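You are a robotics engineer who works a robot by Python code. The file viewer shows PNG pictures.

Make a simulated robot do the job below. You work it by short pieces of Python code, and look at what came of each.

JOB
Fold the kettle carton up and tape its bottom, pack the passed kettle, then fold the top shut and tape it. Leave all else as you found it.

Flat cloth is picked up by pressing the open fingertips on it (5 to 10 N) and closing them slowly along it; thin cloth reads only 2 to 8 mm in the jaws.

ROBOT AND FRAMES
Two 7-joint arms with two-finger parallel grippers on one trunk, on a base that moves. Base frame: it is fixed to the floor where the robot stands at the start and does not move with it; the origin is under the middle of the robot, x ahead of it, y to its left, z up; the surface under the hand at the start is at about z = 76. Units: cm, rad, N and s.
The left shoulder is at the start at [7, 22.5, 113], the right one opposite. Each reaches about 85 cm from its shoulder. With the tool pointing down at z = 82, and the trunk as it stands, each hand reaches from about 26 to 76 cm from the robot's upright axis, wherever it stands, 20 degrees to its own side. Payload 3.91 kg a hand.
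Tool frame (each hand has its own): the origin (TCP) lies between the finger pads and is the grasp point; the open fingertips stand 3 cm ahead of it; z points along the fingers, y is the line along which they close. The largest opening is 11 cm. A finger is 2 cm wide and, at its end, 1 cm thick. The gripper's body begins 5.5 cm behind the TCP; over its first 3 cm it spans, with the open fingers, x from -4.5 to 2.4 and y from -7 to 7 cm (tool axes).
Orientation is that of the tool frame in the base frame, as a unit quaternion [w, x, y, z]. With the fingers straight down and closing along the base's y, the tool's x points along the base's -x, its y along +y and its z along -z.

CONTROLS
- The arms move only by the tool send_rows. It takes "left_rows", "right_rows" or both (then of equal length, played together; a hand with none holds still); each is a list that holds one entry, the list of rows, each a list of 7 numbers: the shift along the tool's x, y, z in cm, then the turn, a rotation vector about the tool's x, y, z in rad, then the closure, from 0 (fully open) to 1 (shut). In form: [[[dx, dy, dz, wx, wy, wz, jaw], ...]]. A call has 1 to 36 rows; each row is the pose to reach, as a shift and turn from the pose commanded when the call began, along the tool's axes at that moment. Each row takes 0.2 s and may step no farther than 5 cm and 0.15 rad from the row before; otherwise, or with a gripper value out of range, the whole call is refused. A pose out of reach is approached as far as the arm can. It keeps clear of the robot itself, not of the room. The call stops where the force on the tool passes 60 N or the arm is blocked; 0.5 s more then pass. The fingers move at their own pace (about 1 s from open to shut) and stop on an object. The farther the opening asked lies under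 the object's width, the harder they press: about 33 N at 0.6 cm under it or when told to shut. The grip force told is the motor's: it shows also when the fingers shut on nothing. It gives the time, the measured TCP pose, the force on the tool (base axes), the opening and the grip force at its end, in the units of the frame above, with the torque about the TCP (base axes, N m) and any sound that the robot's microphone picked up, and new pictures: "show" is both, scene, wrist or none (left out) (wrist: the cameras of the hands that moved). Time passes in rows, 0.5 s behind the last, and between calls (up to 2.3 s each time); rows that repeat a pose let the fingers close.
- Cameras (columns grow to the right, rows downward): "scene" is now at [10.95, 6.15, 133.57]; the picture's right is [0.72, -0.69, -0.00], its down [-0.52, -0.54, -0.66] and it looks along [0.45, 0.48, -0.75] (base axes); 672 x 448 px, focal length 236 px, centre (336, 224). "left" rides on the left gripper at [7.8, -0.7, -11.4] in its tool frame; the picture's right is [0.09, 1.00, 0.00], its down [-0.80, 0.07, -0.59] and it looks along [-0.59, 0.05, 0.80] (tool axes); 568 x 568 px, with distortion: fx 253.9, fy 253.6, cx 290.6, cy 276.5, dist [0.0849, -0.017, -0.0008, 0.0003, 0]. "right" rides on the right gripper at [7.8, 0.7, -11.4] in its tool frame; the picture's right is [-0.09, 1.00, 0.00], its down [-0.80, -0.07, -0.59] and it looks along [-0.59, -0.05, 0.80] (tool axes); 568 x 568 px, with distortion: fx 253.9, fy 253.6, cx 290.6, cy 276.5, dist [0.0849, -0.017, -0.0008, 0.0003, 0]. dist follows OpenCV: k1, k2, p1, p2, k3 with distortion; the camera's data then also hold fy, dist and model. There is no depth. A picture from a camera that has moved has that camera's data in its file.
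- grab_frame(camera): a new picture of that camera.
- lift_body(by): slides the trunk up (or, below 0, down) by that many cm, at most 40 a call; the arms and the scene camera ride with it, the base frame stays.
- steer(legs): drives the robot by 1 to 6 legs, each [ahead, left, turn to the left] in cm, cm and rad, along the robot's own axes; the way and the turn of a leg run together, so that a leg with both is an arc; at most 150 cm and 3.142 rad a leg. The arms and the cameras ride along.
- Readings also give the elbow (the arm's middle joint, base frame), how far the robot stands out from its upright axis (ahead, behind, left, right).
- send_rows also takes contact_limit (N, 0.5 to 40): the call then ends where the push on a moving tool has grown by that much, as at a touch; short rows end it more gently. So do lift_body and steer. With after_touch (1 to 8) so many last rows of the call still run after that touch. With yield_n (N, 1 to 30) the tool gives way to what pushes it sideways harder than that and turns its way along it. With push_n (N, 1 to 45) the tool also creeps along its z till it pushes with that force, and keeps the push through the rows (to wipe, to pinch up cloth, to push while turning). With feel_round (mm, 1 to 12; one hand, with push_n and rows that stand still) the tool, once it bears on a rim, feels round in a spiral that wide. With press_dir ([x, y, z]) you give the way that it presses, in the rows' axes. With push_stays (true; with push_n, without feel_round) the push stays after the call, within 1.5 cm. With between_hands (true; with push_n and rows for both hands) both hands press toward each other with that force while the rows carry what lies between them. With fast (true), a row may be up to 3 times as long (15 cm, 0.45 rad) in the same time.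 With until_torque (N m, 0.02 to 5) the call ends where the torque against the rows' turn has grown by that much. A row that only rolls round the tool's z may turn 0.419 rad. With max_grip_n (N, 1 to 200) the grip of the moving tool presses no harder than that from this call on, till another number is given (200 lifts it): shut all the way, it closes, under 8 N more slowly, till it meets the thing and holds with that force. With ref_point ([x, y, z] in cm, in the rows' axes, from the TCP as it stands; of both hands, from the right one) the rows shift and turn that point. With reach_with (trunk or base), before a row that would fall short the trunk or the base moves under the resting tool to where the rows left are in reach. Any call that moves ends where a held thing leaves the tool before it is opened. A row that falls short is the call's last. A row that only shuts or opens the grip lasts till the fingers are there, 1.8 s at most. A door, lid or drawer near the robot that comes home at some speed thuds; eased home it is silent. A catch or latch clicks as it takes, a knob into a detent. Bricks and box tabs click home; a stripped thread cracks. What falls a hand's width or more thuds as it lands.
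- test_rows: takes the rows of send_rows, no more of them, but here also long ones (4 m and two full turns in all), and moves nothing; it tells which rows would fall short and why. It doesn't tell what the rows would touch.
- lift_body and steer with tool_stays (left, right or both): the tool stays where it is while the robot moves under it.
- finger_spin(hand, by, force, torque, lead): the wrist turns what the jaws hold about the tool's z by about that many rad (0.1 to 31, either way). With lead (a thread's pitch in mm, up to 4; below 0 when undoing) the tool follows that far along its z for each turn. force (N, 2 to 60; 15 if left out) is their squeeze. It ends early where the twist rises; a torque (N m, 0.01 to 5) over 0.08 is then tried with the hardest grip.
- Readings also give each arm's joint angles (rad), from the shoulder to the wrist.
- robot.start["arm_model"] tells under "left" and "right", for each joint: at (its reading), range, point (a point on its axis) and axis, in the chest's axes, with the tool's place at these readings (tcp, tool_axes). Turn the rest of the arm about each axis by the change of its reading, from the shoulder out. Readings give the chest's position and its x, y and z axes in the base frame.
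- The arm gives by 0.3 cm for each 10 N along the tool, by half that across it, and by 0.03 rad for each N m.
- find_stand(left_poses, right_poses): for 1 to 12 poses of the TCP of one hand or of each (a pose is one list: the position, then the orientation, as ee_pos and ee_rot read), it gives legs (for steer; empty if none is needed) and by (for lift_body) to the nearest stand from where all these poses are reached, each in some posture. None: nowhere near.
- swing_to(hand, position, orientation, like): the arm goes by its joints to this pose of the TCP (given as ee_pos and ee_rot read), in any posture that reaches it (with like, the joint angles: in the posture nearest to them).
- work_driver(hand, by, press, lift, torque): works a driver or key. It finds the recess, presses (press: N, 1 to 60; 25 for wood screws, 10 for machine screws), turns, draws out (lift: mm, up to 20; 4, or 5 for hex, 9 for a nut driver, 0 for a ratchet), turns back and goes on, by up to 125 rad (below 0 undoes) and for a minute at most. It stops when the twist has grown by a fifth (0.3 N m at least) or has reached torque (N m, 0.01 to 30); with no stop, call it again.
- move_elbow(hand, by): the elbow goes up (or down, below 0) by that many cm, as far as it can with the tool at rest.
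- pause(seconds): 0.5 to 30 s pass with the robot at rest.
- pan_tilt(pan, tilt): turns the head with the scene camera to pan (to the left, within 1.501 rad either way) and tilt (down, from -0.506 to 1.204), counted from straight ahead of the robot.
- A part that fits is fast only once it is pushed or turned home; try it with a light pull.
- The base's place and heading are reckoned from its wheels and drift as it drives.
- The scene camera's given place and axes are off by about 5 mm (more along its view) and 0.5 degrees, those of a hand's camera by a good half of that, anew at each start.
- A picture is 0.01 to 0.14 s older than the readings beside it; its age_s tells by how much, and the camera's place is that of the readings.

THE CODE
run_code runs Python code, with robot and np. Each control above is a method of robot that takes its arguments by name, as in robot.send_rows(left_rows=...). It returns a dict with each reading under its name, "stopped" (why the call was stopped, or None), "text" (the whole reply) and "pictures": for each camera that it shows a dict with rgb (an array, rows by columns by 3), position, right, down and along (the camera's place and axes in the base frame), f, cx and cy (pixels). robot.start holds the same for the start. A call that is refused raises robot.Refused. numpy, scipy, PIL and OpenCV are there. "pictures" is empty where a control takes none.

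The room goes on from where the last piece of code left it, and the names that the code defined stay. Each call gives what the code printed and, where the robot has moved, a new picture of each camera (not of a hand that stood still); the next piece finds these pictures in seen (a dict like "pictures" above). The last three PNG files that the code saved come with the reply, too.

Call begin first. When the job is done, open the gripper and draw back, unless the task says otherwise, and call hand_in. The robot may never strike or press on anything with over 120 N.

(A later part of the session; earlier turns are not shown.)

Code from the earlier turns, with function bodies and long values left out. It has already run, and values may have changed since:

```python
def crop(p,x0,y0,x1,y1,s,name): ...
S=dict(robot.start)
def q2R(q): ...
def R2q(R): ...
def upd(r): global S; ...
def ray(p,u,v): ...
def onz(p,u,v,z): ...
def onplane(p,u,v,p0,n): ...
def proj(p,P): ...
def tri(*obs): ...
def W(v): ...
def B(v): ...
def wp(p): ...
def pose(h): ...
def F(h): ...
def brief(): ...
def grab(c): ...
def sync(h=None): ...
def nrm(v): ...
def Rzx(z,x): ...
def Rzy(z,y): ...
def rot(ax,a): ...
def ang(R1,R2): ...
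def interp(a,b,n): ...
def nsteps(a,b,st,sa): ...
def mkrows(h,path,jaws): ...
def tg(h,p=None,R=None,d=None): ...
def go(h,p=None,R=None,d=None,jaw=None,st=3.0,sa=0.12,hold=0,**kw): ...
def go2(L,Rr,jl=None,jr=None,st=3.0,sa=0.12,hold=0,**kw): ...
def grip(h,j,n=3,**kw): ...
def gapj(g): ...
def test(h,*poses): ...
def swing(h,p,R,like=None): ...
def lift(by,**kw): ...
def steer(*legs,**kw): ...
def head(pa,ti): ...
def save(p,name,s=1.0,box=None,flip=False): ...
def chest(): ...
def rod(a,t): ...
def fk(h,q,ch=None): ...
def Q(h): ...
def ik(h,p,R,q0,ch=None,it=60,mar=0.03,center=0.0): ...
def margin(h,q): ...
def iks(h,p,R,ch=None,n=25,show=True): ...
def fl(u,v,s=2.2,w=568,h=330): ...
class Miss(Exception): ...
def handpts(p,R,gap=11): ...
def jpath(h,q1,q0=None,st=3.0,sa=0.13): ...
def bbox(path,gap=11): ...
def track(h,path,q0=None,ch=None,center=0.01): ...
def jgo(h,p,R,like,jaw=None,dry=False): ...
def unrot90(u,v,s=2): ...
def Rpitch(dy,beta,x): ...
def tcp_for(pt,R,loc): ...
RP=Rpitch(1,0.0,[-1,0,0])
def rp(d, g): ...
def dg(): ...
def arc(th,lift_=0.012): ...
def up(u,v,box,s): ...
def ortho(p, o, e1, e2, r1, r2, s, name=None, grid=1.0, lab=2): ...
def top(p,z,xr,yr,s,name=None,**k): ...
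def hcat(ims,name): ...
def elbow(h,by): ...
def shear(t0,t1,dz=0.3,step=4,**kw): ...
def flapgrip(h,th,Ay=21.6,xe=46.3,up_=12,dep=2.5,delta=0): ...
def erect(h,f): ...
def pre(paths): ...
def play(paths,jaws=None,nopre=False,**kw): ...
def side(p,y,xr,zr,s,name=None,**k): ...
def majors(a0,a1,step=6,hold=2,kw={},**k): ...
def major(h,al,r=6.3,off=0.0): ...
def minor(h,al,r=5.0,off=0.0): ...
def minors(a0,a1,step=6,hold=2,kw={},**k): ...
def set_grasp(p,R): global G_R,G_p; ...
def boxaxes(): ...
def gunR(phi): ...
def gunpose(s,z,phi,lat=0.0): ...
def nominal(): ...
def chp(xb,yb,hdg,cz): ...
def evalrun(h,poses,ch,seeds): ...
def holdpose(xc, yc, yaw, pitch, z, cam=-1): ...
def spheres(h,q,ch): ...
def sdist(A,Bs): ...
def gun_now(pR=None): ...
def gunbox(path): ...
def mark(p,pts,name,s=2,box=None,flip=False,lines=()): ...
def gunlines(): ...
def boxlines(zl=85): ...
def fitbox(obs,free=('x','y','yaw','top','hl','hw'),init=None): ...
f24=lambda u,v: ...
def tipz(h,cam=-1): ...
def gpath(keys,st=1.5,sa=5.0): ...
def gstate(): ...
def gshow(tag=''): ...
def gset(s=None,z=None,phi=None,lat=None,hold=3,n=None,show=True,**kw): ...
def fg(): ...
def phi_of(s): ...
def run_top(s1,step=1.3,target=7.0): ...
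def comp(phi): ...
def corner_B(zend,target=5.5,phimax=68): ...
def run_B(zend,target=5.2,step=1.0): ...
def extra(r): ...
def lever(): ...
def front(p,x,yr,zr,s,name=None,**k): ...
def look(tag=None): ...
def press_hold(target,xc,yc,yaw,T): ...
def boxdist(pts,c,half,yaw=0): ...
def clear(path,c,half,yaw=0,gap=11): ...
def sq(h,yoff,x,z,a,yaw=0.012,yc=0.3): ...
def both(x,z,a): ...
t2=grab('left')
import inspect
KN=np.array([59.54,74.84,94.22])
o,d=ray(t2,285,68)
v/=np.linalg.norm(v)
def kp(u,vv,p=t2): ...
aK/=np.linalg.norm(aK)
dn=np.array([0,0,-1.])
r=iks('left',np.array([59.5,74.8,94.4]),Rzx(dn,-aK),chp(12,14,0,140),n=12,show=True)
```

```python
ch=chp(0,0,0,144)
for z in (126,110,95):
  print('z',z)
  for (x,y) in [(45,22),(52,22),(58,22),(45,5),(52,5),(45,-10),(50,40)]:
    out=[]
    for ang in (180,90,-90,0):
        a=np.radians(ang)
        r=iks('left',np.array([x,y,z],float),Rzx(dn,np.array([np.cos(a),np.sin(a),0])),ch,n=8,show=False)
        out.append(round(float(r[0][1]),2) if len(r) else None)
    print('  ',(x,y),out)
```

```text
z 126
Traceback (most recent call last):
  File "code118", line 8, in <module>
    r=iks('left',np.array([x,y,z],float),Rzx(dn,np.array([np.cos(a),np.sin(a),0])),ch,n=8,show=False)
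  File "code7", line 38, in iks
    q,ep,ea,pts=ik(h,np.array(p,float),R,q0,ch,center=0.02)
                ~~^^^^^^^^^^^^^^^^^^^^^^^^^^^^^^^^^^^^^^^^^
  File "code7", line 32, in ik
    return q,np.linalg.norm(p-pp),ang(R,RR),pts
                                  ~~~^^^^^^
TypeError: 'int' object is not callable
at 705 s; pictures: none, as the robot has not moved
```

```python
def ang(Ra,Rb):
    return float(np.arccos(np.clip((np.trace(np.asarray(Ra).T@np.asarray(Rb))-1)/2,-1,1)))
import types
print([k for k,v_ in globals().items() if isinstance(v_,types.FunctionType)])
def _scan():
  ch=chp(0,0,0,144)
  for z in (126,110,95):
    print('z',z)
    for (x,y) in [(45,22),(52,22),(58,22),(45,5),(52,5),(45,-10),(50,40)]:
      out=[]
      for an in (180,90,-90,0):
        a=np.radians(an)
        r=iks('left',np.array([x,y,z],float),Rzx(dn,np.array([np.cos(a),np.sin(a),0])),ch,n=8,show=False)
        out.append(round(float(r[0][1]),2) if len(r) else None)
      print('  ',(x,y),out)
_scan()
```

```text
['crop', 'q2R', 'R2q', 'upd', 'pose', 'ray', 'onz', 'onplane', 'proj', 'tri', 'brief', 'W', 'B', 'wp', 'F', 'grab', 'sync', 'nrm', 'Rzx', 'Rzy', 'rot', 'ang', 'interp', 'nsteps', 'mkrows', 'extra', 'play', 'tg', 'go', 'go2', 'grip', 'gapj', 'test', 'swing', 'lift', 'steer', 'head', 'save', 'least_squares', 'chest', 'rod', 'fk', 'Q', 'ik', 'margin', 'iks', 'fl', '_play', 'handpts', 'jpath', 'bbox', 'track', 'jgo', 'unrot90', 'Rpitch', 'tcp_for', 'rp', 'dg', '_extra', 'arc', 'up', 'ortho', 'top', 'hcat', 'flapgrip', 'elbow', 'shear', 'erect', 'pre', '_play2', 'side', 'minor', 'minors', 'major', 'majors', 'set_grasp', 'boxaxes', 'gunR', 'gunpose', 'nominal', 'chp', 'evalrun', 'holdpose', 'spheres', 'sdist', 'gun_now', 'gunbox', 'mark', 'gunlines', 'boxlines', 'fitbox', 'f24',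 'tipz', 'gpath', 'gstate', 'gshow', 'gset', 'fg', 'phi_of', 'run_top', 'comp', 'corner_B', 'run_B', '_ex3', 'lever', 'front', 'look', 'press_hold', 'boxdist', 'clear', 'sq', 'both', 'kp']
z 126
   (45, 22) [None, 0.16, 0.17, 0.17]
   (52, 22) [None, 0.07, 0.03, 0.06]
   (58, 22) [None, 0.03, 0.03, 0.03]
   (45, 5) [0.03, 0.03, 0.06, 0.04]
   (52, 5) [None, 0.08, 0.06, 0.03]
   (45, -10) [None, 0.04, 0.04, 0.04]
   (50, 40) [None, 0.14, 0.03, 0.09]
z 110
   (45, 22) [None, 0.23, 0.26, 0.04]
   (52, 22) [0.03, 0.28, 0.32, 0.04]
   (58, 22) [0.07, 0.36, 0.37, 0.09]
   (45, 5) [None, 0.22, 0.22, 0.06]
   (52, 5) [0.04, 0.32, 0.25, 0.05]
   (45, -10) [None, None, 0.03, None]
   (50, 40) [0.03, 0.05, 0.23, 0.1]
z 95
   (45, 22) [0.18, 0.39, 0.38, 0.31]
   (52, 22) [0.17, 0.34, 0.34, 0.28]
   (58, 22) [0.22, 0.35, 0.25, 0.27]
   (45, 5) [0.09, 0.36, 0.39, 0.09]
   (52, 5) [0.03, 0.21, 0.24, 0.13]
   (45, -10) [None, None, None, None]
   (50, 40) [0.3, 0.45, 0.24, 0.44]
at 705 s; pictures: none, as the robot has not moved
```

```python
def Rk(azim,th,cam=1):
    hdir=np.array([np.cos(azim),np.sin(azim),0]); zz=hdir*np.sin(th)+dn*np.cos(th)
    return Rzx(zz,cam*hdir)
AZK=np.arctan2(aK[1],aK[0])+np.pi/2
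print(np.degrees(AZK))
def _scan():
  th=np.radians(15)
  for b in [(12,14),(12,22),(8,20)]:
    for cz in (130,137,144):
      print('pick base',b,cz)
      iks('left',np.array([59.5,74.8,94.4]),Rk(AZK,th),chp(b[0],b[1],0,cz),n=10,show=True)
  for b in [(8,-24),(4,-24),(10,-12),(6,-12),(10,0)]:
      for z in (126,110,95):
        print('place base',b,z)
        iks('left',np.array([57,-2,z]),Rk(0,th),chp(b[0],b[1],0,144),n=10,show=True)
_scan()
```

```text
.17 104.92]
 q [ 0.81  1.26 -0.88  1.13 -1.23 -0.32 -0.97] m 0.24 elb [ 27.23  64.37 123.88]
 q [ 0.51  1.13 -0.32  1.08 -1.34 -0.58 -1.12] m 0.13 elb [ 26.98  63.08 119.41]
pick base (12, 14) 137
 q [ 0.3   0.42  0.66  1.16 -0.51 -1.38 -2.48] m 0.52 elb [ 28.23  49.75 112.  ]
 q [ 1.07  1.21 -1.48  1.04 -0.96 -0.13 -0.87] m 0.51 elb [ 29.62  63.65 131.4 ]
 q [ 0.56  0.24  0.72  1.07  0.89 -1.27  2.37] m 0.39 elb [ 35.31  44.6  113.49]
 q [ 1.39  0.22  1.99  1.06  0.92 -0.08  1.13] m 0.37 elb [ 46.97  44.61 131.33]
 q [ 0.32  0.77  0.26  0.98 -1.12 -1.01 -1.65] m 0.35 elb [ 27.17  57.51 117.63]
 q [ 0.45  1.04 -0.34  0.97 -1.14 -0.58 -1.26] m 0.32 elb [ 27.31  61.77 123.78]
pick base (12, 14) 144
 q [ 0.95  1.06 -1.5   0.83 -0.81 -0.07 -0.91] m 0.65 elb [ 32.05  61.48 134.76]
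 q [ 0.4   0.85 -0.16  0.78 -0.92 -0.69 -1.6 ] m 0.54 elb [ 28.28  58.56 126.41]
 q [ 0.29  0.46  0.54  0.95 -0.41 -1.16 -2.5 ] m 0.50 elb [ 28.    50.64 119.41]
 q [ 1.2   0.28  2.02  0.82  0.84 -0.11  1.29] m 0.43 elb [ 44.79  46.41 133.21]
 q [ 0.68  0.2   1.    0.84  0.8  -0.95  2.26] m 0.35 elb [ 37.86  43.84 122.24]
pick base (12, 22) 130
 q [ 0.28  0.22  0.67  1.55 -0.54 -1.67 -2.44] m 0.33 elb [ 28.36  52.17 102.76]
 q [ 1.18  1.32 -1.41  1.43 -1.19 -0.28 -0.62] m 0.28 elb [ 27.54  72.77 126.85]
 q [ 0.43  0.26  0.81  1.39 -1.32 -1.72 -1.82] m 0.14 elb [ 31.86  53.35 104.66]
 q [ 0.26  0.31  0.36  1.53  0.74 -1.68  2.88] m 0.12 elb [ 27.83  54.15 103.23]
 q [-1.08  1.97  0.52  1.5  -0.9  -0.01 -0.39] m 0.07 elb [ 30.67  71.41 134.65]
 q [ 1.54 -0.1   1.88  1.47  1.03 -0.12  1.09] m 0.05 elb [ 48.69  43.11 128.72]
pick base (12, 22) 137
 q [ 1.03  1.23 -1.42  1.32 -1.01 -0.28 -0.67] m 0.46 elb [ 28.91  71.9  131.34]
 q [ 0.19  0.28  0.59  1.41 -0.54 -1.47 -2.34] m 0.43 elb [ 25.89  53.72 109.49]
 q [ 0.44  0.11  0.55  1.28  1.13 -1.33  2.31] m 0.26 elb [ 32.95  48.6  111.  ]
 q [ 0.36  1.04 -0.36  1.26 -1.21 -0.65 -0.97] m 0.25 elb [ 26.11  69.71 122.98]
 q [ 0.23  0.59  0.36  1.25 -1.24 -1.21 -1.48] m 0.22 elb [ 26.04  61.55 113.65]
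 q [ 0.28  0.18  0.48  1.4   0.65 -1.46  2.86] m 0.14 elb [ 28.44  50.47 109.35]
pick base (12, 22) 144
 q [ 0.89  1.11 -1.42  1.14 -0.85 -0.27 -0.74] m 0.61 elb [ 30.65  70.23 134.91]
 q [ 0.21  0.75 -0.01  1.1  -0.98 -0.89 -1.45] m 0.49 elb [ 25.29  64.63 123.02]
 q [ 0.17  0.27  0.51  1.25 -0.23 -1.28 -2.57] m 0.42 elb [ 25.3   53.33 116.21]
 q [ 0.46  0.02  0.74  1.15  0.81 -1.12  2.48] m 0.17 elb [ 33.3   46.36 117.91]
 q [ 1.26  0.    2.01  1.16  0.8  -0.19  1.29] m 0.15 elb [ 47.02  46.1  134.26]
pick base (8, 20) 130
 q [ 0.49  0.33  0.32  1.24  1.01 -1.58  2.59] m 0.41 elb [ 29.63  52.5  106.12]
 q [ 0.39  0.33  0.59  1.35 -0.5  -1.61 -2.42] m 0.40 elb [ 26.98  53.09 104.9 ]
 q [ 1.21  1.18 -1.4   1.18 -1.2  -0.26 -0.74] m 0.27 elb [ 27.14  69.25 125.84]
 q [ 1.54  0.01  1.89  1.24  1.02 -0.02  1.17] m 0.16 elb [ 44.63  44.4  128.64]
 q [ 0.5   0.51  0.52  1.12 -1.36 -1.49 -1.59] m 0.11 elb [ 28.62  57.81 108.49]
 q [-1.12  2.18  0.37  1.31 -0.73  0.19 -0.3 ] m 0.03 elb [ 31.56  66.32 136.28]
pick base (8, 20) 137
 q [ 0.33  0.39  0.49  1.19 -0.55 -1.4  -2.29] m 0.54 elb [ 25.25  54.66 111.84]
 q [ 1.08  1.1  -1.41  1.06 -1.03 -0.24 -0.79] m 0.44 elb [ 28.41  68.05 130.14]
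 q [ 0.41  0.71  0.11  1.02 -1.14 -1.06 -1.49] m 0.33 elb [ 25.55  62.06 117.28]
 q [ 0.58  0.15  0.59  1.07  0.99 -1.25  2.42] m 0.30 elb [ 32.34  48.02 113.47]
 q [ 0.57  0.94 -0.43  1.   -1.18 -0.69 -1.15] m 0.29 elb [ 26.14  65.95 122.61]
 q [ 1.38  0.05  1.93  1.1   0.93 -0.08  1.28] m 0.20 elb [ 43.91  45.67 130.97]
pick base (8, 20) 144
 q [ 0.96  0.96 -1.41  0.85 -0.88 -0.2  -0.86] m 0.58 elb [ 30.26  65.69 133.58]
 q [ 0.44  0.74 -0.16  0.84 -0.9  -0.84 -1.56] m 0.56 elb [ 26.1   62.23 124.77]
 q [ 0.32  0.4   0.4   1.   -0.34 -1.2  -2.42] m 0.55 elb [ 25.2   54.67 118.82]
 q [ 1.24  0.14  2.02  0.88  0.81 -0.06  1.36] m 0.29 elb [ 42.34  48.12 133.91]
 q [ 0.61  0.12  0.77  0.9   0.76 -1.03  2.53] m 0.27 elb [ 32.88  47.19 120.69]
place base (8, -24) 126
 q [-0.8   2.34  0.86  2.   -1.13  0.18 -0.46] m 0.22 elb [ 31.36  18.65 158.52]
 q [ 1.94  0.92 -1.77  1.95 -1.44  0.02 -0.55] m 0.03 elb [ 33.14  20.95 150.92]
place base (8, -24) 110
 q [ 1.35  0.93 -1.58  1.84 -1.25 -0.37 -0.72] m 0.21 elb [ 33.75  21.1  139.98]
 q [ 0.25  0.34 -0.47  1.85  1.21 -1.89  2.45] m 0.11 elb [ 23.69   7.4  116.92]
 q [ 0.08 -0.08  0.1   1.95 -0.31 -1.77 -2.95] m 0.05 elb [ 19.19  -3.95 114.45]
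 q [-1.12  2.46  0.66  1.91 -0.77 -0.09 -0.45] m 0.03 elb [ 36.99  16.16 153.26]
place base (8, -24) 95
 q [ 1.01  0.81 -1.59  1.55 -0.88 -0.51 -1.02] m 0.58 elb [ 33.39  18.69 132.46]
 q [ 0.24  0.51 -0.4   1.51 -1.05 -1.03 -1.7 ] m 0.42 elb [ 22.92  12.27 118.82]
 q [-0.01  0.07 -0.01  1.62 -0.29 -1.34 -2.83] m 0.17 elb [ 16.37   0.38 114.15]
 q [-0.01 -0.08 -0.01  1.62  0.32 -1.34  2.82] m 0.07 elb [ 16.4   -3.98 114.16]
place base (4, -24) 126
 q [-0.89  2.41  0.9   1.83 -1.13  0.21 -0.53] m 0.16 elb [ 29.54  17.11 157.92]
 q [ 1.89  0.84 -1.74  1.77 -1.43  0.01 -0.64] m 0.03 elb [ 31.12  19.33 150.5 ]
place base (4, -24) 110
 q [ 0.24  0.12 -0.21  1.77  0.62 -1.76  2.74] m 0.24 elb [ 19.73   1.37 115.6 ]
 q [ 1.34  0.85 -1.53  1.67 -1.26 -0.35 -0.81] m 0.21 elb [ 31.48  19.4  139.32]
 q [ 0.36  0.24 -0.42  1.69  1.19 -1.85  2.37] m 0.16 elb [ 22.7    4.64 117.29]
 q [ 0.21 -0.06  0.09  1.8  -0.29 -1.75 -2.94] m 0.06 elb [ 18.82  -3.24 115.19]
place base (4, -24) 95
 q [ 1.03  0.73 -1.56  1.38 -0.9  -0.45 -1.08] m 0.56 elb [ 31.15  16.66 132.05]
 q [ 0.44  0.53 -0.57  1.35 -1.04 -0.93 -1.64] m 0.43 elb [ 23.5   12.59 121.  ]
 q [ 0.12  0.07 -0.02  1.47 -0.3  -1.32 -2.82] m 0.18 elb [ 16.4    0.48 114.66]
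 q [ 0.12 -0.08  0.    1.47  0.3  -1.32  2.83] m 0.07 elb [ 16.38  -3.99 114.66]
place base (10, -12) 126
 q [ 1.97  0.58 -1.78  1.95 -1.4   0.06 -0.2 ] m 0.06 elb [ 40.96  24.98 153.93]
place base (10, -12) 110
 q [ 0.11  0.09 -0.42  1.95  0.1  -1.78 -2.82] m 0.19 elb [ 21.95  12.09 114.55]
 q [ 0.39  0.31 -0.85  1.86  1.16 -1.9   2.86] m 0.11 elb [ 28.96  17.94 117.76]
 q [ 1.32  0.59 -1.54  1.81 -1.41 -0.47 -0.4 ] m 0.06 elb [ 41.87  25.37 137.77]
 q [ 0.08 -0.09 -0.19  1.93 -0.56 -1.8  -2.43] m 0.06 elb [ 21.1    7.14 114.52]
place base (10, -12) 95
 q [ 0.23  0.3  -0.53  1.55 -0.88 -1.26 -1.73] m 0.45 elb [ 25.02  18.09 116.3 ]
 q [ 0.69  0.52 -1.16  1.5  -1.09 -0.88 -1.03] m 0.38 elb [ 34.57  23.52 123.92]
 q [ 0.01  0.09 -0.43  1.63  0.1  -1.36 -2.8 ] m 0.20 elb [ 18.95  12.16 114.18]
 q [ 0.   -0.08 -0.41  1.58  0.7  -1.31  2.84] m 0.07 elb [ 18.71   7.26 114.24]
place base (6, -12) 126
 q [ 1.94  0.53 -1.8   1.79 -1.38  0.06 -0.32] m 0.08 elb [ 37.8   23.74 153.6 ]
place base (6, -12) 110
 q [ 0.21  0.02 -0.36  1.81  0.05 -1.76 -2.83] m 0.17 elb [ 20.89  10.34 115.17]
 q [ 0.46  0.21 -0.79  1.69  1.23 -1.88  2.7 ] m 0.13 elb [ 27.18  15.15 118.23]
 q [ 1.32  0.55 -1.51  1.65 -1.38 -0.45 -0.52] m 0.09 elb [ 38.54  24.14 137.65]
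 q [ 0.2  -0.11 -0.15  1.78 -0.58 -1.78 -2.42] m 0.04 elb [ 20.74   6.76 115.34]
place base (6, -12) 95
 q [ 0.35  0.26 -0.55  1.39 -0.88 -1.21 -1.75] m 0.41 elb [ 24.44  17.11 117.29]
 q [ 0.77  0.46 -1.17  1.35 -1.06 -0.81 -1.1 ] m 0.40 elb [ 32.61  21.84 124.82]
 q [ 0.13  0.05 -0.38  1.49 -0.01 -1.35 -2.75] m 0.20 elb [ 18.51  11.09 114.61]
 q [ 0.12 -0.12 -0.34  1.44  0.62 -1.3   2.87] m 0.03 elb [ 18.13   6.04 114.82]
place base (10, 0) 126
 q [ 1.92  0.19 -1.72  1.7  -1.43  0.07 -0.06] m 0.04 elb [ 44.73  25.97 154.23]
place base (10, 0) 110
 q [ 0.31 -0.   -0.73  1.74  0.15 -1.78 -2.56] m 0.15 elb [ 27.23  20.89 115.98]
 q [ 0.25 -0.12 -0.51  1.72 -0.51 -1.8  -2.13] m 0.03 elb [ 25.67  17.74 115.76]
 q [ 0.62  0.08 -1.16  1.59  1.31 -1.94  2.97] m 0.03 elb [ 34.78  22.77 120.1 ]
place base (10, 0) 95
 q [ 0.7   0.17 -1.15  1.26 -1.09 -1.03 -1.01] m 0.32 elb [ 36.67  25.54 121.89]
 q [ 0.34  0.09 -0.77  1.38 -0.55 -1.35 -1.84] m 0.24 elb [ 28.03  23.47 116.28]
 q [ 0.2  -0.01 -0.75  1.41  0.24 -1.37 -2.63] m 0.14 elb [ 24.22  20.56 115.04]
at 705 s; pictures: none, as the robot has not moved
```

```python
from scipy.optimize import minimize as _mini
from scipy.spatial.transform import Rotation as _Rot
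_RNG=np.array(robot.start['arm_model']['left']['range'])
print(type(fk('left',np.array(Q('left')))), len(fk('left',np.array(Q('left')))))
def bestq(h,p,R,ch,q0):
    rng=np.array(robot.start['arm_model'][h]['range'])
    def eq(x):
        f=fk(h,x[:7],ch); return np.r_[(f[0]-p)/20,_Rot.from_matrix(R.T@f[1]).as_rotvec()]
    def ineq(x): return np.r_[x[:7]-rng[:,0]-x[7],rng[:,1]-x[:7]-x[7]]
    r=_mini(lambda x:-x[7],np.r_[q0,0.],constraints=[dict(type='eq',fun=eq),dict(type='ineq',fun=ineq)],method='SLSQP',options=dict(maxiter=80))
    return r.x[:7],r.x[7],np.abs(eq(r.x)).max(),fk(h,r.x[:7],ch)
def _scan():
  for thd in (15,20):
    for b in [(8,-24),(2,-24),(8,-34),(8,-14),(2,-14),(8,0),(14,0)]:
        q,m,e,f=bestq('left',np.array([57,-2,126.]),Rk(0,np.radians(thd)),chp(b[0],b[1],0,144),np.array([1.94,0.92,-1.77,1.95,-1.44,0.02,-0.55]))
        print(thd,b,np.round(q,2),round(m,2),round(e,3))
_scan()
```

```text
<class 'tuple'> 4
15 (8, -24) [ 2.31  0.81 -2.25  1.99 -1.15  0.17 -0.46] 0.32 0.0
15 (2, -24) [ 2.21  0.7  -2.23  1.74 -1.13  0.22 -0.57] 0.34 0.0
15 (8, -34) [ 2.38  1.07 -2.33  1.93 -1.23  0.15 -0.79] 0.23 0.0
15 (8, -14) [ 2.27  0.51 -2.18  1.95 -1.08  0.22 -0.19] 0.39 0.0
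15 (2, -14) [ 2.18  0.43 -2.18  1.69 -1.08  0.27 -0.34] 0.39 0.0
15 (8, 0) [ 2.24  0.07 -2.11  1.71 -1.01  0.34  0.05] 0.45 0.0
15 (14, 0) [ 2.34  0.09 -2.08  1.92 -0.98  0.32  0.23] 0.49 0.0
20 (8, -24) [ 2.31  0.86 -2.24  2.06 -1.14  0.06 -0.44] 0.33 0.0
20 (2, -24) [ 2.21  0.75 -2.2   1.81 -1.1   0.11 -0.55] 0.36 0.0
20 (8, -34) [ 2.38  1.15 -2.31  2.   -1.21  0.04 -0.78] 0.26 0.0
20 (8, -14) [ 2.27  0.53 -2.17  2.01 -1.07  0.11 -0.16] 0.39 0.0
20 (2, -14) [ 2.19  0.47 -2.16  1.77 -1.06  0.15 -0.31] 0.4 0.0
20 (8, 0) [ 2.26  0.07 -2.11  1.77 -1.01  0.24  0.1 ] 0.46 0.0
20 (14, 0) [ 2.35  0.08 -2.07  1.97 -0.99  0.23  0.28] 0.48 0.0
at 705 s; pictures: none, as the robot has not moved
```

```python
sync()
go('left',d=[0,-3,22])
Rv=rot(np.array([1.,0,0]),np.radians(-25))@pose('right')[1]
print(Rv)
go('right',p=np.array([43.,-40,121]),R=Rv)
brief()
TH15=np.radians(15)
RP=Rk(AZK,TH15); PK=np.array([59.54,74.84,94.45])
chx=chp(13,7,0,134)
for pp in (PK,PK+[0,0,10]):
    q,m,e,f=bestq('left',pp,RP,chx,np.array([1.07,1.21,-1.48,1.04,-0.96,-0.13,-0.87]))
    print(np.round(q,2),round(m,2),round(e,3),np.round(f[2],1) if np.ndim(f[2])==1 else np.round(np.array(f[2])[3],1))
```

```text
[[ 1.    0.   -0.01]
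 [ 0.01 -0.43  0.9 ]
 [-0.   -0.9  -0.43]]
Traceback (most recent call last):
  File "code122", line 5, in <module>
    go('right',p=np.array([43.,-40,121]),R=Rv)
    ~~^^^^^^^^^^^^^^^^^^^^^^^^^^^^^^^^^^^^^^^^
  File "code6", line 46, in go
    return play({h:path},{h:jaw},**kw)
  File "code47", line 10, in play
    if not nopre: pre(paths)
                  ~~~^^^^^^^
  File "code47", line 7, in pre
    if 'every row is in reach' not in r['text']: raise Miss('pretest '+r['text'])
                                                 ^^^^^^^^^^^^^^^^^^^^^^^^^^^^^^^^
Miss: pretest right hand would fall short: row 6, 7 (row 6: joint 3, 5 at its end (1 is at the shoulder); short by 1.8 cm and 0.035 rad; another posture of the arm reaches the last pose; with reach_with the robot looks for a place from which the rows are in reach)
at 710 s; pictures: scene, left
```

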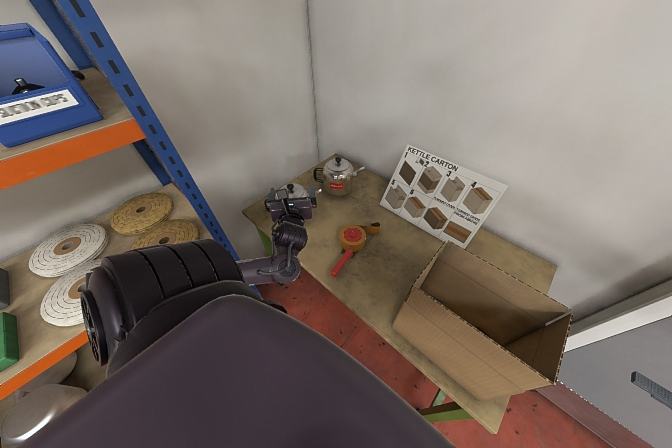

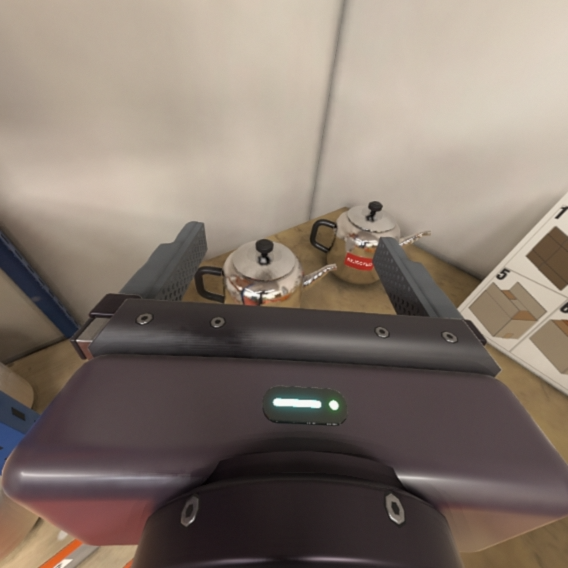

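```python
print(np.round(Q('right'),2))
Rv=Rzx(nrm(np.array([0.62,0.45,-0.64])),np.array([0.55,-0.83,0]))
pv=np.array([53.,-36,116])
print(Rv, 'cam',pv+Rv@np.array([7.8,0.7,-11.4]),'look',Rv@np.array([-0.59,-0.05,0.8]))
rr_=iks('right',pv,Rv,n=14,show=True)
TH15=np.radians(15)
RP=Rk(AZK,TH15); PK=np.array([59.54,74.84,94.45])
chx=chp(13,7,0,134)
for pp in (PK,PK+[0,0,10]):
    q,m,e,f=bestq('left',pp,RP,chx,np.array([1.07,1.21,-1.48,1.04,-0.96,-0.13,-0.87]))
    print(np.round(q,2),round(m,2),round(e,3),[np.round(np.array(x_),1) for x_ in f[2:3]])
```

```text
[ 1.02  1.08 -1.63  1.11  0.79  1.54  0.18]
[[ 0.57 -0.53  0.62]
 [-0.82 -0.35  0.45]
 [-0.02 -0.77 -0.64]] cam [ 50.01 -47.78 122.61] look [ 0.19  0.86 -0.46]
 q [ 1.96  1.83 -2.03  2.01 -0.74  0.24 -0.35] m 0.50 elb [  7.77 -50.11 134.29]
 q [ 0.59  1.88 -0.95  2.04 -0.29  0.33 -0.15] m 0.47 elb [  9.74 -49.74 144.48]
 q [-0.45  1.09  0.66  1.97 -1.12  0.09 -0.5 ] m 0.35 elb [  8.96 -47.85 125.32]
 q [-1.    1.28  0.98  2.   -0.81  0.22 -0.38] m 0.15 elb [  7.78 -49.9  132.77]
[ 1.42  1.19 -1.99  0.85 -0.89  0.16 -0.9 ] 0.58 0.0 [array([[ 19.7,  22.2, 134.1],
       [ 19.7,  29.2, 134.1],
       [ 23. ,  37.6, 133.6],
       [ 32.3,  56.4, 131.4],
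       [ 55.4,  68.5, 119.8],
       [ 56.4,  71.1, 112.8],
       [ 57.3,  72.2, 107.5]])]
[ 1.87  1.27 -2.21  0.99 -1.11  0.11 -0.94] 0.36 0.0 [array([[ 19.7,  22.2, 134.1],
       [ 19.7,  29.2, 134.1],
       [ 22.2,  37.8, 134.9],
       [ 29.9,  57.4, 136.1],
       [ 55.4,  68.8, 129.9],
       [ 56.4,  71.1, 122.8],
       [ 57.3,  72.2, 117.5]])]
at 710 s; pictures: none, as the robot has not moved
```

```python
qv,_,_,_=ik('right',pv,Rv,np.array([1.1,1.8,-1.4,2.0,-0.4,0.3,-0.2]))
print(np.round(qv,2))
pa=jpath('right',qv)
print(len(pa),bbox(pa,8))
print(clear(pa,np.array([57,-2,91.2]),np.array([9.1,14.8,15.2]),0,8))
```

```text
[ 1.11  1.81 -1.35  2.03 -0.49  0.3  -0.24]
11 (array([ 36.21, -51.84, 108.44]), array([ 67.61, -25.06, 131.73]))
9.5
at 710 s; pictures: none, as the robot has not moved
```

```python
jgo('right',pv,Rv,qv)
brief()
lift(-3.5)
steer([7,4.5,0])
brief()
print(S['robot x, y, heading'],S['chest position'])
ppre=PK-RP[:,2]*9+np.array([0,0,2.])
ql,ep,ea,_=ik('left',ppre,RP,np.array([1.75,1.25,-2.1,0.99,-1.05,0.11,-0.94]))
print(np.round(ql,2),ep,ea)
pa=jpath('left',ql); print(len(pa),bbox(pa,11))
print([np.round(p_[0],1) for p_ in pa])
```

```text
jgo right [ 1.07  1.82 -1.31  2.03 -0.48  0.3  -0.23] err 0.00 0.000 n 11 bbox [ 36.21 -51.84 108.37] [ 67.56 -25.02 131.73]
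left: p [ 47.05  55.07 109.92] z [ 0.64  0.76 -0.12] y [ 0.77 -0.64  0.  ] F [0.45 0.37 0.2 ] T [-0.04  0.01 -0.01] gap 11.02 grip 0.1 elb [  4.3   47.73 119.63]
right: p [ 52.73 -36.06 116.02] z [ 0.62  0.45 -0.64] y [-0.54 -0.36 -0.77] F [-0.25 -0.12  0.6 ] T [-0.04 -0.02 -0.02] gap 7.96 grip 0.0 elb [  7.76 -49.96 136.79]
t 713.1 stopped None base [5.94 2.06] 0.005 chest z 137.21
left: p [ 54.04  59.79 106.52] z [ 0.63  0.76 -0.13] y [ 0.77 -0.64  0.  ] F [-0.74 -0.59  0.2 ] T [0.02 0.   0.02] gap 11.02 grip 0.0 elb [ 11.24  51.97 116.43]
right: p [ 60.11 -31.38 112.43] z [ 0.62  0.45 -0.64] y [-0.54 -0.35 -0.77] F [0.14 0.69 0.5 ] T [-0.05  0.01 -0.02] gap 7.96 grip 0.1 elb [ 14.64 -45.25 133.4 ]
t 715.8 stopped None base [12.95  6.99] 0.004 chest z 134.15
[9.91, 10.88, 0.341] [10.33, 10.79, 134.15]
[ 1.87  1.38 -2.09  1.13 -1.18 -0.01 -0.93] 0.004298656786477997 0.00854555748811023
26 (array([39.67, 33.44, 96.92]), array([ 81.12,  80.08, 124.66]))
[array([ 56.2,  58.3, 106.3]), array([ 58.6,  56.6, 106.1]), array([ 60.9,  54.9, 105.9]), array([ 63. ,  53.1, 105.7]), array([ 65.2,  51.2, 105.5]), array([ 67.1,  49.3, 105.4]), array([ 69.1,  47.3, 105.1]), array([ 71.2,  45.2, 104.8]), array([ 73.1,  43.2, 104.2]), array([ 75.2,  41.4, 103.3]), array([ 76.7,  40.8, 102.2]), array([ 77.6,  42.1, 101. ]), array([ 77.7,  44.9, 100.1]), array([77.3, 47.8, 99.8]), array([76.6, 50.6, 99.8]), array([ 75.7,  53.3, 100. ]), array([ 74.7,  55.8, 100.2]), array([ 73.4,  58.4, 100.6]), array([ 71.9,  60.9, 101.1]), array([ 70.3,  63.1, 101.7]), array([ 68.6,  65.2, 102.2]), array([ 66.7,  67.2, 102.8]), array([ 64.6,  69. , 103.4]), array([ 62.4,  70.6, 104. ]), array([ 60.1,  72. , 104.6]), array([ 58. ,  73. , 105.1])]
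at 716 s; pictures: scene, right, left
```

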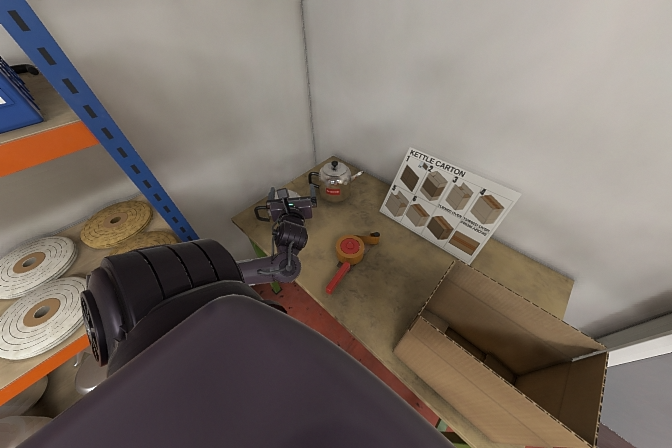

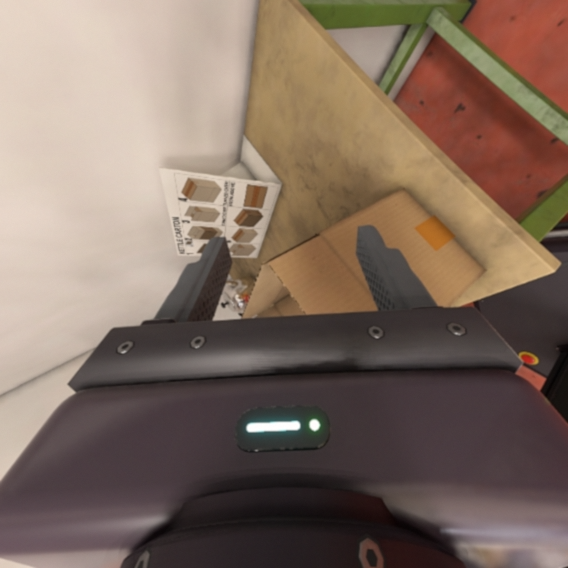

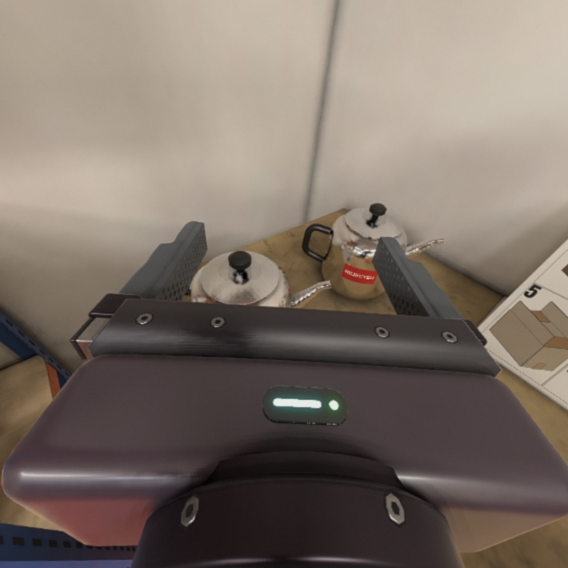

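```python
lift(5)
jgo('left',ppre+[0,0,5],RP,ql)
brief(); print(np.round(Q('left'),2))
```

```text
jgo left [ 1.76  1.38 -1.95  1.11 -1.2  -0.03 -0.96] err 0.00 0.000 n 25 bbox [ 39.89  34.5  101.87] [ 80.87  80.08 129.66]
left: p [ 57.98  73.36 110.24] z [ 0.16  0.2  -0.97] y [ 0.77 -0.64 -0.  ] F [ 0.31 -0.32 -0.3 ] T [-0.01 -0.01 -0.02] gap 11.02 grip 0.0 elb [ 26.6   57.84 132.05]
right: p [ 59.98 -31.45 117.42] z [ 0.62  0.45 -0.64] y [-0.53 -0.36 -0.77] F [-0.41  0.35  0.6 ] T [0.   0.01 0.02] gap 7.96 grip 0.0 elb [ 14.39 -45.25 138.33]
t 722.6 stopped None base [12.92  6.98] 0.004 chest z 138.77
[ 0.61  1.26 -0.29  1.03 -1.47 -0.5  -1.18]
at 723 s; pictures: scene, right, left
```

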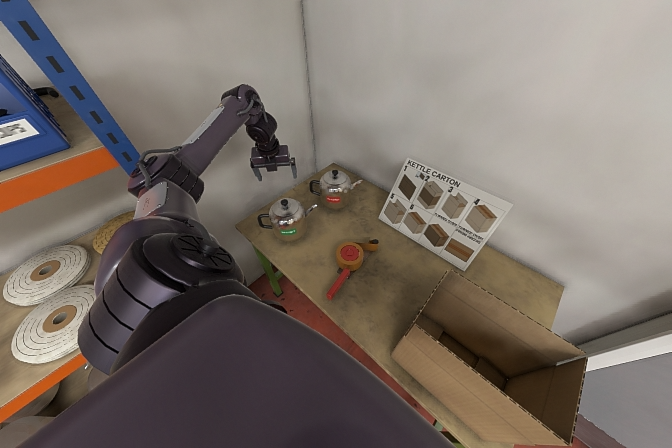

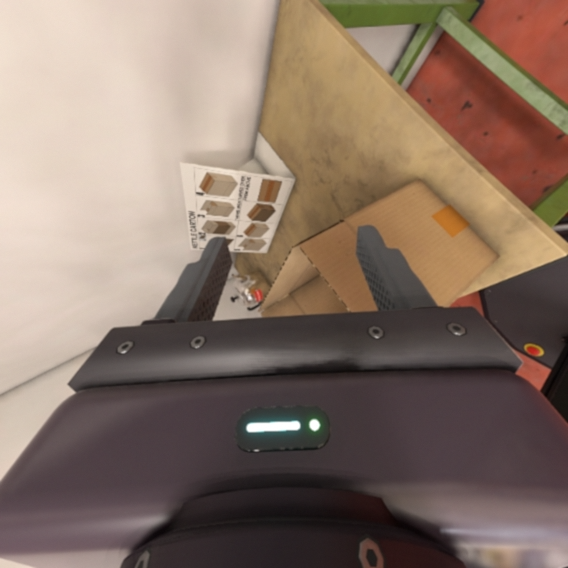

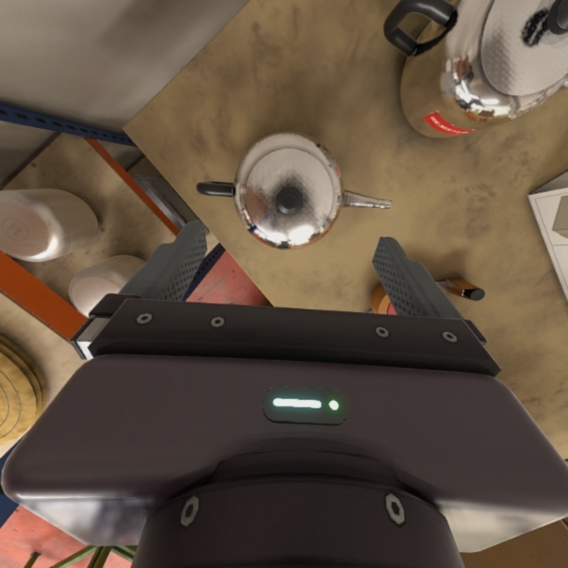

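```python
t3=seen['left']
mark(t3,[KN,KN-[0,0,1.5],np.array([69.43,66.73,90.23]),np.array([50.19,82.74,86.41])],'m.png',4,box=(180,120,410,260))
elbow('left',5)
print(np.round(Q('left'),2)); brief()
```

```text
elbow left [ 1.03  1.39 -1.    1.09 -1.33 -0.23 -1.06] [ 26.46  58.52 136.55]
[ 1.03  1.39 -1.    1.09 -1.33 -0.23 -1.06]
left: p [ 58.02  73.34 110.25] z [ 0.16  0.2  -0.97] y [ 0.77 -0.64  0.  ] F [ 0.07  0.5  -0.2 ] T [-0.   -0.01 -0.02] gap 11.02 grip 0.1 elb [ 26.46  58.52 136.55]
right: p [ 60.02 -31.44 117.38] z [ 0.62  0.45 -0.64] y [-0.53 -0.36 -0.77] F [-0.25 -0.12  0.3 ] T [-0.01 -0.04 -0.05] gap 7.96 grip 0.0 elb [ 14.47 -45.16 138.81]
t 724.3 stopped None base [12.92  6.98] 0.004 chest z 139.13
at 724 s; pictures: scene, m.png
```

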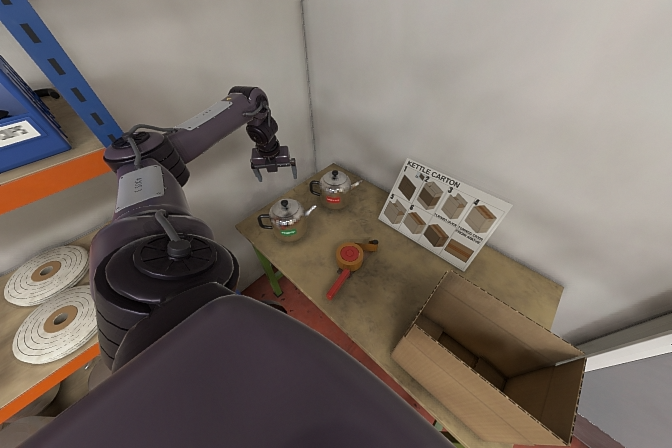

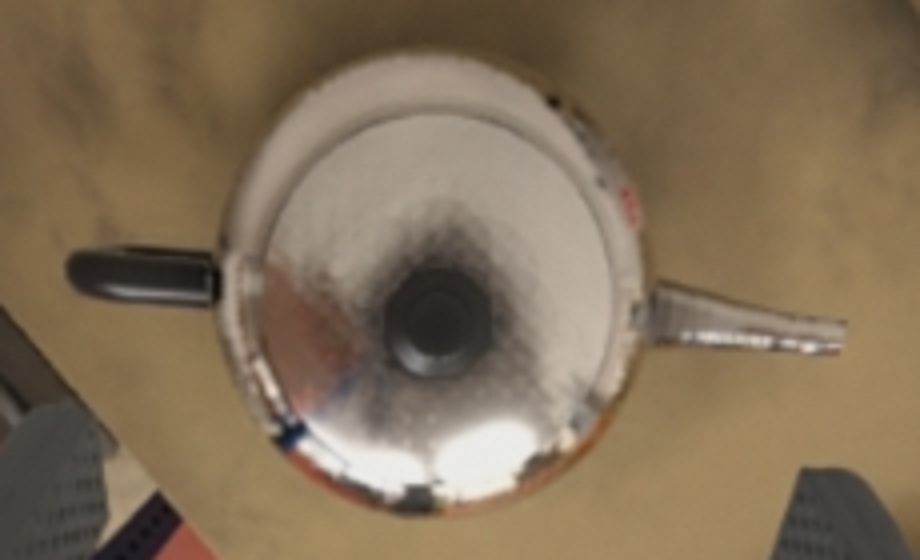

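```python
kn=onz(t3,288.9,201.0,94.2); sp=onz(t3,180+846/4-0.4,120+338/4-0.4,90.3); hn=onz(t3,180+66/4-0.4,120+270/4-0.4,86.4)
print(kn,sp,hn, np.degrees(np.arctan2(*(sp-hn)[[1,0]])), np.linalg.norm((sp-kn)[:2]),np.linalg.norm((hn-kn)[:2]))
print([np.round(onz(t3,180+a_/4-0.4,120+b_/4-0.4,87.0),2) for a_,b_ in [(218,280),(648,290),(432,48),(420,516)]])
PK=np.array([kn[0],kn[1],94.6])
elbow('left',3)
go('left',p=PK+[0,0,6],R=RP,jaw=gapj(5.5),hold=2)
brief(); print(np.round(Q('left'),2))
```

```text
[31.18 90.29 94.2 ] [43.18 86.05 90.3 ] [19.64 94.51 86.4 ] -19.778881080242375 12.728865782895975 12.28709470690841
[array([24.48, 92.94, 87.  ]), array([38.2 , 88.77, 87.  ]), array([33.12, 97.38, 87.  ]), array([28.68, 83.4 , 87.  ])]
 elbow left [ 1.48  1.41 -1.59  1.12 -1.24 -0.11 -0.99] [ 26.76  58.68 139.27]
  >> the left forearm leant on something, up to 20 N
  >> stopped in row 7 (left hand): the arm was blocked (forearm on something outside); the commanded pose is now the measured one
left: p [ 46.81  80.05 106.07] z [ 0.16  0.2  -0.97] y [ 0.77 -0.64 -0.  ] F [ 0.12 -0.57  0.1 ] T [-0.04 -0.02 -0.01] gap 5.46 grip 0.0 elb [ 19.42  59.07 139.73]
right: p [ 60.03 -31.49 117.25] z [ 0.62  0.45 -0.64] y [-0.53 -0.36 -0.77] F [ 0.53 -0.29  0.3 ] T [-0.03 -0.01  0.01] gap 7.96 grip 0.0 elb [ 15.   -45.38 139.48]
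t 727.7 stopped stopped in row 7 (left hand): the arm was blocked (forearm on something outside); the commanded pose is now the measured one base [12.92  6.98] 0.004 chest z 139.75
[ 1.33  1.64 -1.66  1.15 -1.04  0.04 -1.14] [ 1.6   1.82 -1.77  2.01 -0.61  0.28 -0.33]
Traceback (most recent call last):
  File "code128", line 6, in <module>
    go('left',p=PK+[0,0,6],R=RP,jaw=gapj(5.5),hold=2)
    ~~^^^^^^^^^^^^^^^^^^^^^^^^^^^^^^^^^^^^^^^^^^^^^^^
  File "code6", line 46, in go
    return play({h:path},{h:jaw},**kw)
  File "code47", line 11, in play
    return _play2(paths,jaws,**kw)
  File "code15", line 7, in play
    brief(); print(Q('left'),Q('right')); raise Miss(str(r['stopped']))
                                          ^^^^^^^^^^^^^^^^^^^^^^^^^^^^^
Miss: stopped in row 7 (left hand): the arm was blocked (forearm on something outside); the commanded pose is now the measured one
at 728 s; pictures: scene, left
```

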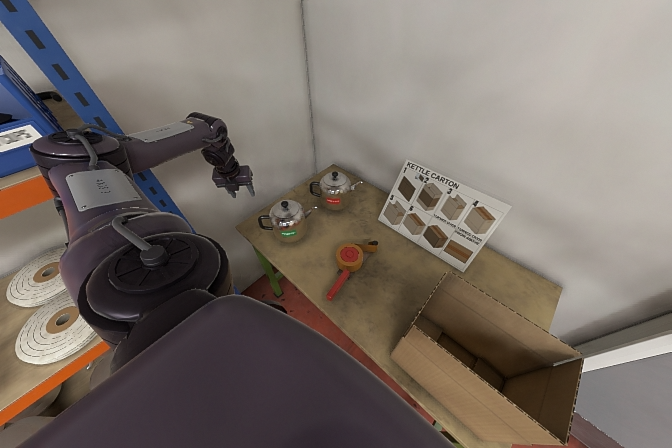

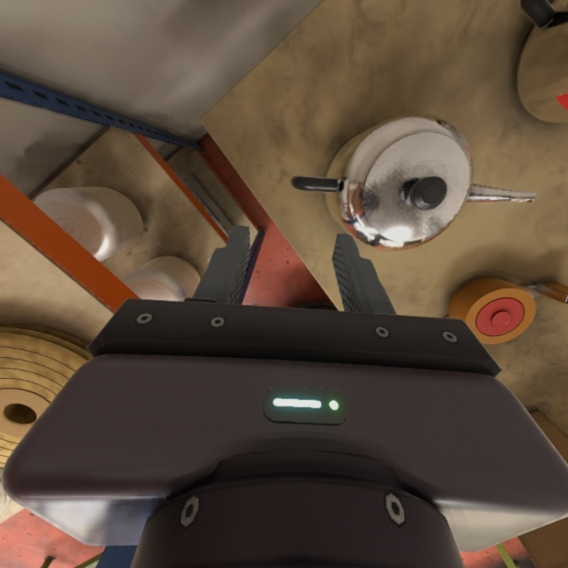

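```python
sync()
go('left',p=np.array([58.0,73.3,110.2]),R=RP,hold=1)
brief(); print(np.round(Q('left'),2))
t3=wp(t3)
kn=onz(t3,288.9,201.0,94.2); sp=onz(t3,180+846/4-0.4,120+338/4-0.4,90.3); hn=onz(t3,180+66/4-0.4,120+270/4-0.4,86.4)
print(kn,sp,hn, np.degrees(np.arctan2(*(sp-hn)[[1,0]])))
hs=head(1.2,0.6)
```

```text
>> the left forearm leant on something, up to 4 N
left: p [ 58.03  73.24 110.24] z [ 0.16  0.2  -0.97] y [ 0.77 -0.64 -0.  ] F [0.86 0.33 0.  ] T [ 0.03 -0.02  0.01] gap 5.46 grip 0.1 elb [ 26.61  58.54 138.71]
right: p [ 59.9  -31.48 117.37] z [ 0.62  0.45 -0.64] y [-0.53 -0.36 -0.77] F [ 0.12 -0.25  0.1 ] T [0.02 0.   0.05] gap 7.96 grip 0.1 elb [ 14.72 -45.52 139.47]
t 730.1 stopped None base [12.92  6.98] 0.004 chest z 139.85
[ 1.41  1.4  -1.51  1.11 -1.26 -0.12 -1.  ]
[59.28 74.9  94.2 ] [69.2  66.93 90.3 ] [49.79 82.7  86.4 ] -39.08755877615113
at 731 s; pictures: scene, left
```

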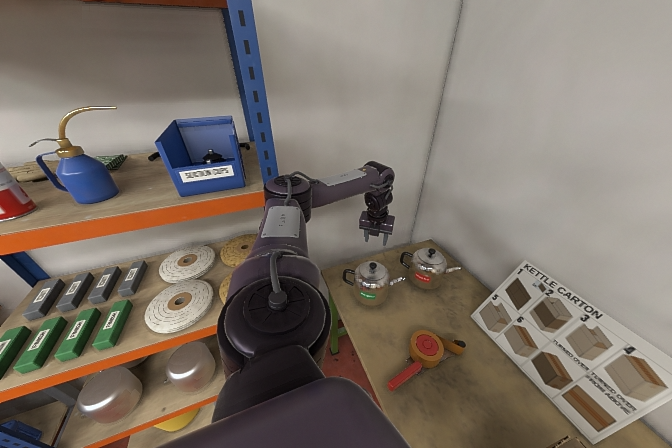

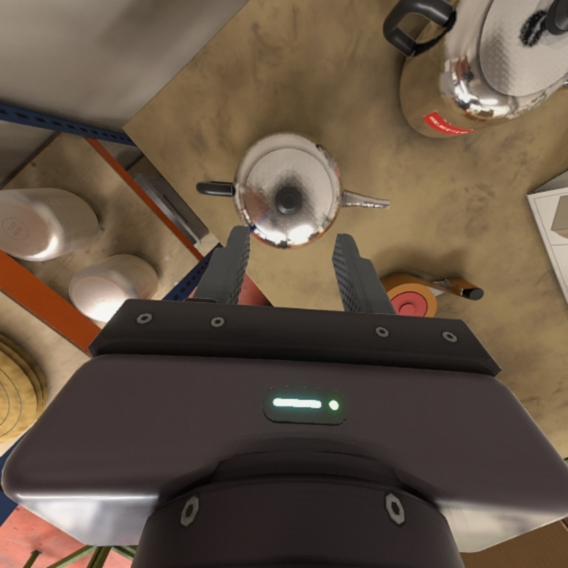

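```python
AZK=np.radians(-39.3)+np.pi/2; RP=Rk(AZK,TH15)
hK=np.array([np.cos(AZK),np.sin(AZK),0])
PK=np.array([59.3,74.9,94.55])-0.3*hK
go('left',p=PK+[0,0,5.5],R=RP,hold=1)
brief(); print(np.round(Q('left'),2))
t4=grab('left')
mark(t4,[np.array([59.3,74.9,94.2])],'m.png',4,box=(200,140,380,290))
```

```text
left: p [ 59.07  74.73 100.  ] z [ 0.16  0.2  -0.97] y [ 0.78 -0.63 -0.  ] F [-0.92  0.11 -0.6 ] T [-0.    0.02 -0.01] gap 5.46 grip 0.0 elb [ 30.96  56.99 135.31]
right: p [ 59.93 -31.49 117.35] z [ 0.62  0.45 -0.64] y [-0.53 -0.36 -0.77] F [ 1.05  0.27 -1.2 ] T [0.03 0.01 0.01] gap 7.96 grip 0.0 elb [ 14.67 -45.34 139.11]
t 733.1 stopped None base [12.92  6.98] 0.004 chest z 139.85
[ 1.19  1.23 -1.57  0.86 -0.99  0.   -1.02]
at 733 s; pictures: scene, left, m.png
```

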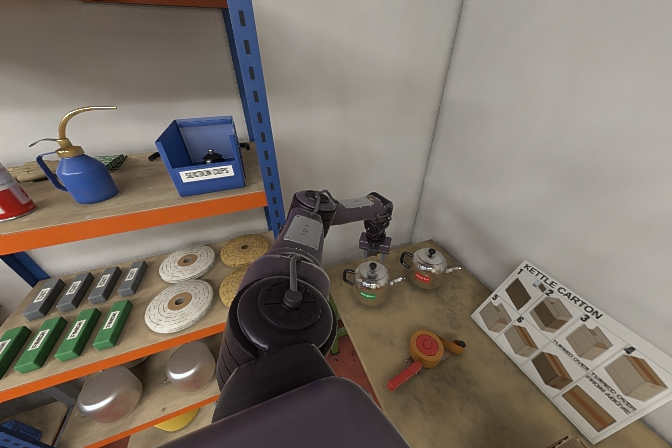

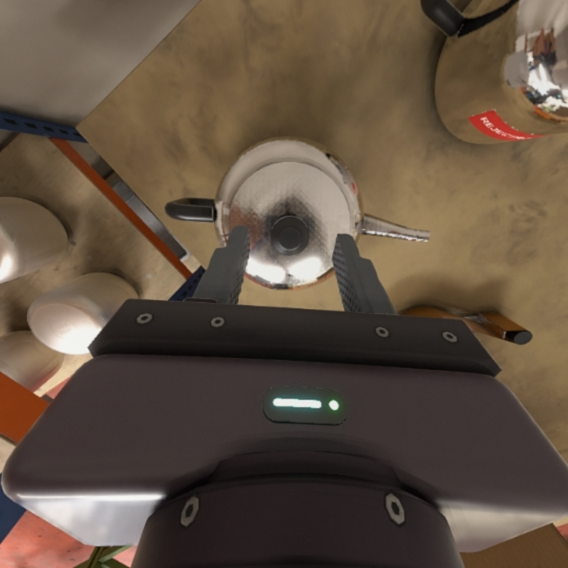

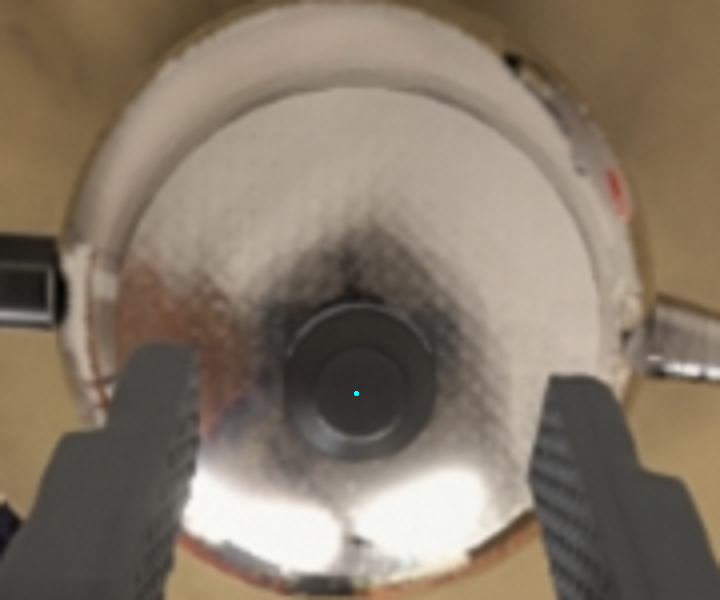

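```python
PK=PK+np.array([0.05,-0.04,0])
go('left',p=PK,R=RP,st=1.0,hold=1,contact_limit=4)
brief()
grip('left',1.0,n=6,max_grip_n=200)
brief()
go('left',d=[0,0,1.2],st=0.3,hold=4)
brief()
save(grab('left'),'l.png',2,box=(130,90,470,330))
```

```text
>> stopped in row 7 (left hand): the force on the tool changed by as much as was asked; the commanded pose now lies on the row's line, as far along as the tool got
left: p [59.19 74.66 95.02] z [ 0.16  0.2  -0.97] y [ 0.78 -0.63 -0.  ] F [ 0.2  -1.55 -0.1 ] T [-0.03  0.04  0.01] gap 5.46 grip 0.2 elb [ 32.46  55.78 133.41]
right: p [ 59.95 -31.48 117.34] z [ 0.62  0.45 -0.64] y [-0.53 -0.36 -0.77] F [ 0.62 -0.64 -1.2 ] T [-0.   -0.01  0.01] gap 7.96 grip 0.0 elb [ 14.26 -45.05 138.81]
t 736.0 stopped stopped in row 7 (left hand): the force on the tool changed by as much as was asked; the commanded pose now lies on the row's line, as far along as the tool got base [12.92  6.98] 0.004 chest z 139.52
left: p [59.1  74.78 95.23] z [ 0.16  0.2  -0.97] y [ 0.78 -0.63 -0.  ] F [-0.58  1.37  3.7 ] T [-0.16 -0.05  0.02] gap 2.89 grip 33.2 elb [ 33.06  55.5  133.27]
right: p [ 59.9  -31.52 117.35] z [ 0.62  0.45 -0.64] y [-0.53 -0.36 -0.77] F [ 0.44 -0.26 -0.7 ] T [-0.04 -0.04  0.01] gap 7.96 grip 0.1 elb [ 14.68 -45.37 139.09]
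t 737.7 stopped None base [12.93  6.99] 0.004 chest z 139.68
left: p [59.09 74.79 96.29] z [ 0.16  0.19 -0.97] y [ 0.77 -0.63 -0.  ] F [ 0.94 -0.65 -5.2 ] T [-0.03  0.    0.01] gap 2.89 grip 33.0 elb [ 32.15  56.04 133.83]
right: p [ 60.02 -31.38 117.43] z [ 0.62  0.45 -0.64] y [-0.53 -0.36 -0.77] F [-0.06  0.44 -0.5 ] T [-0.   -0.01 -0.02] gap 7.96 grip 0.0 elb [ 14.73 -45.52 139.09]
t 740.1 stopped None base [12.92  6.98] 0.004 chest z 139.56
at 740 s; pictures: scene, left, l.png
```

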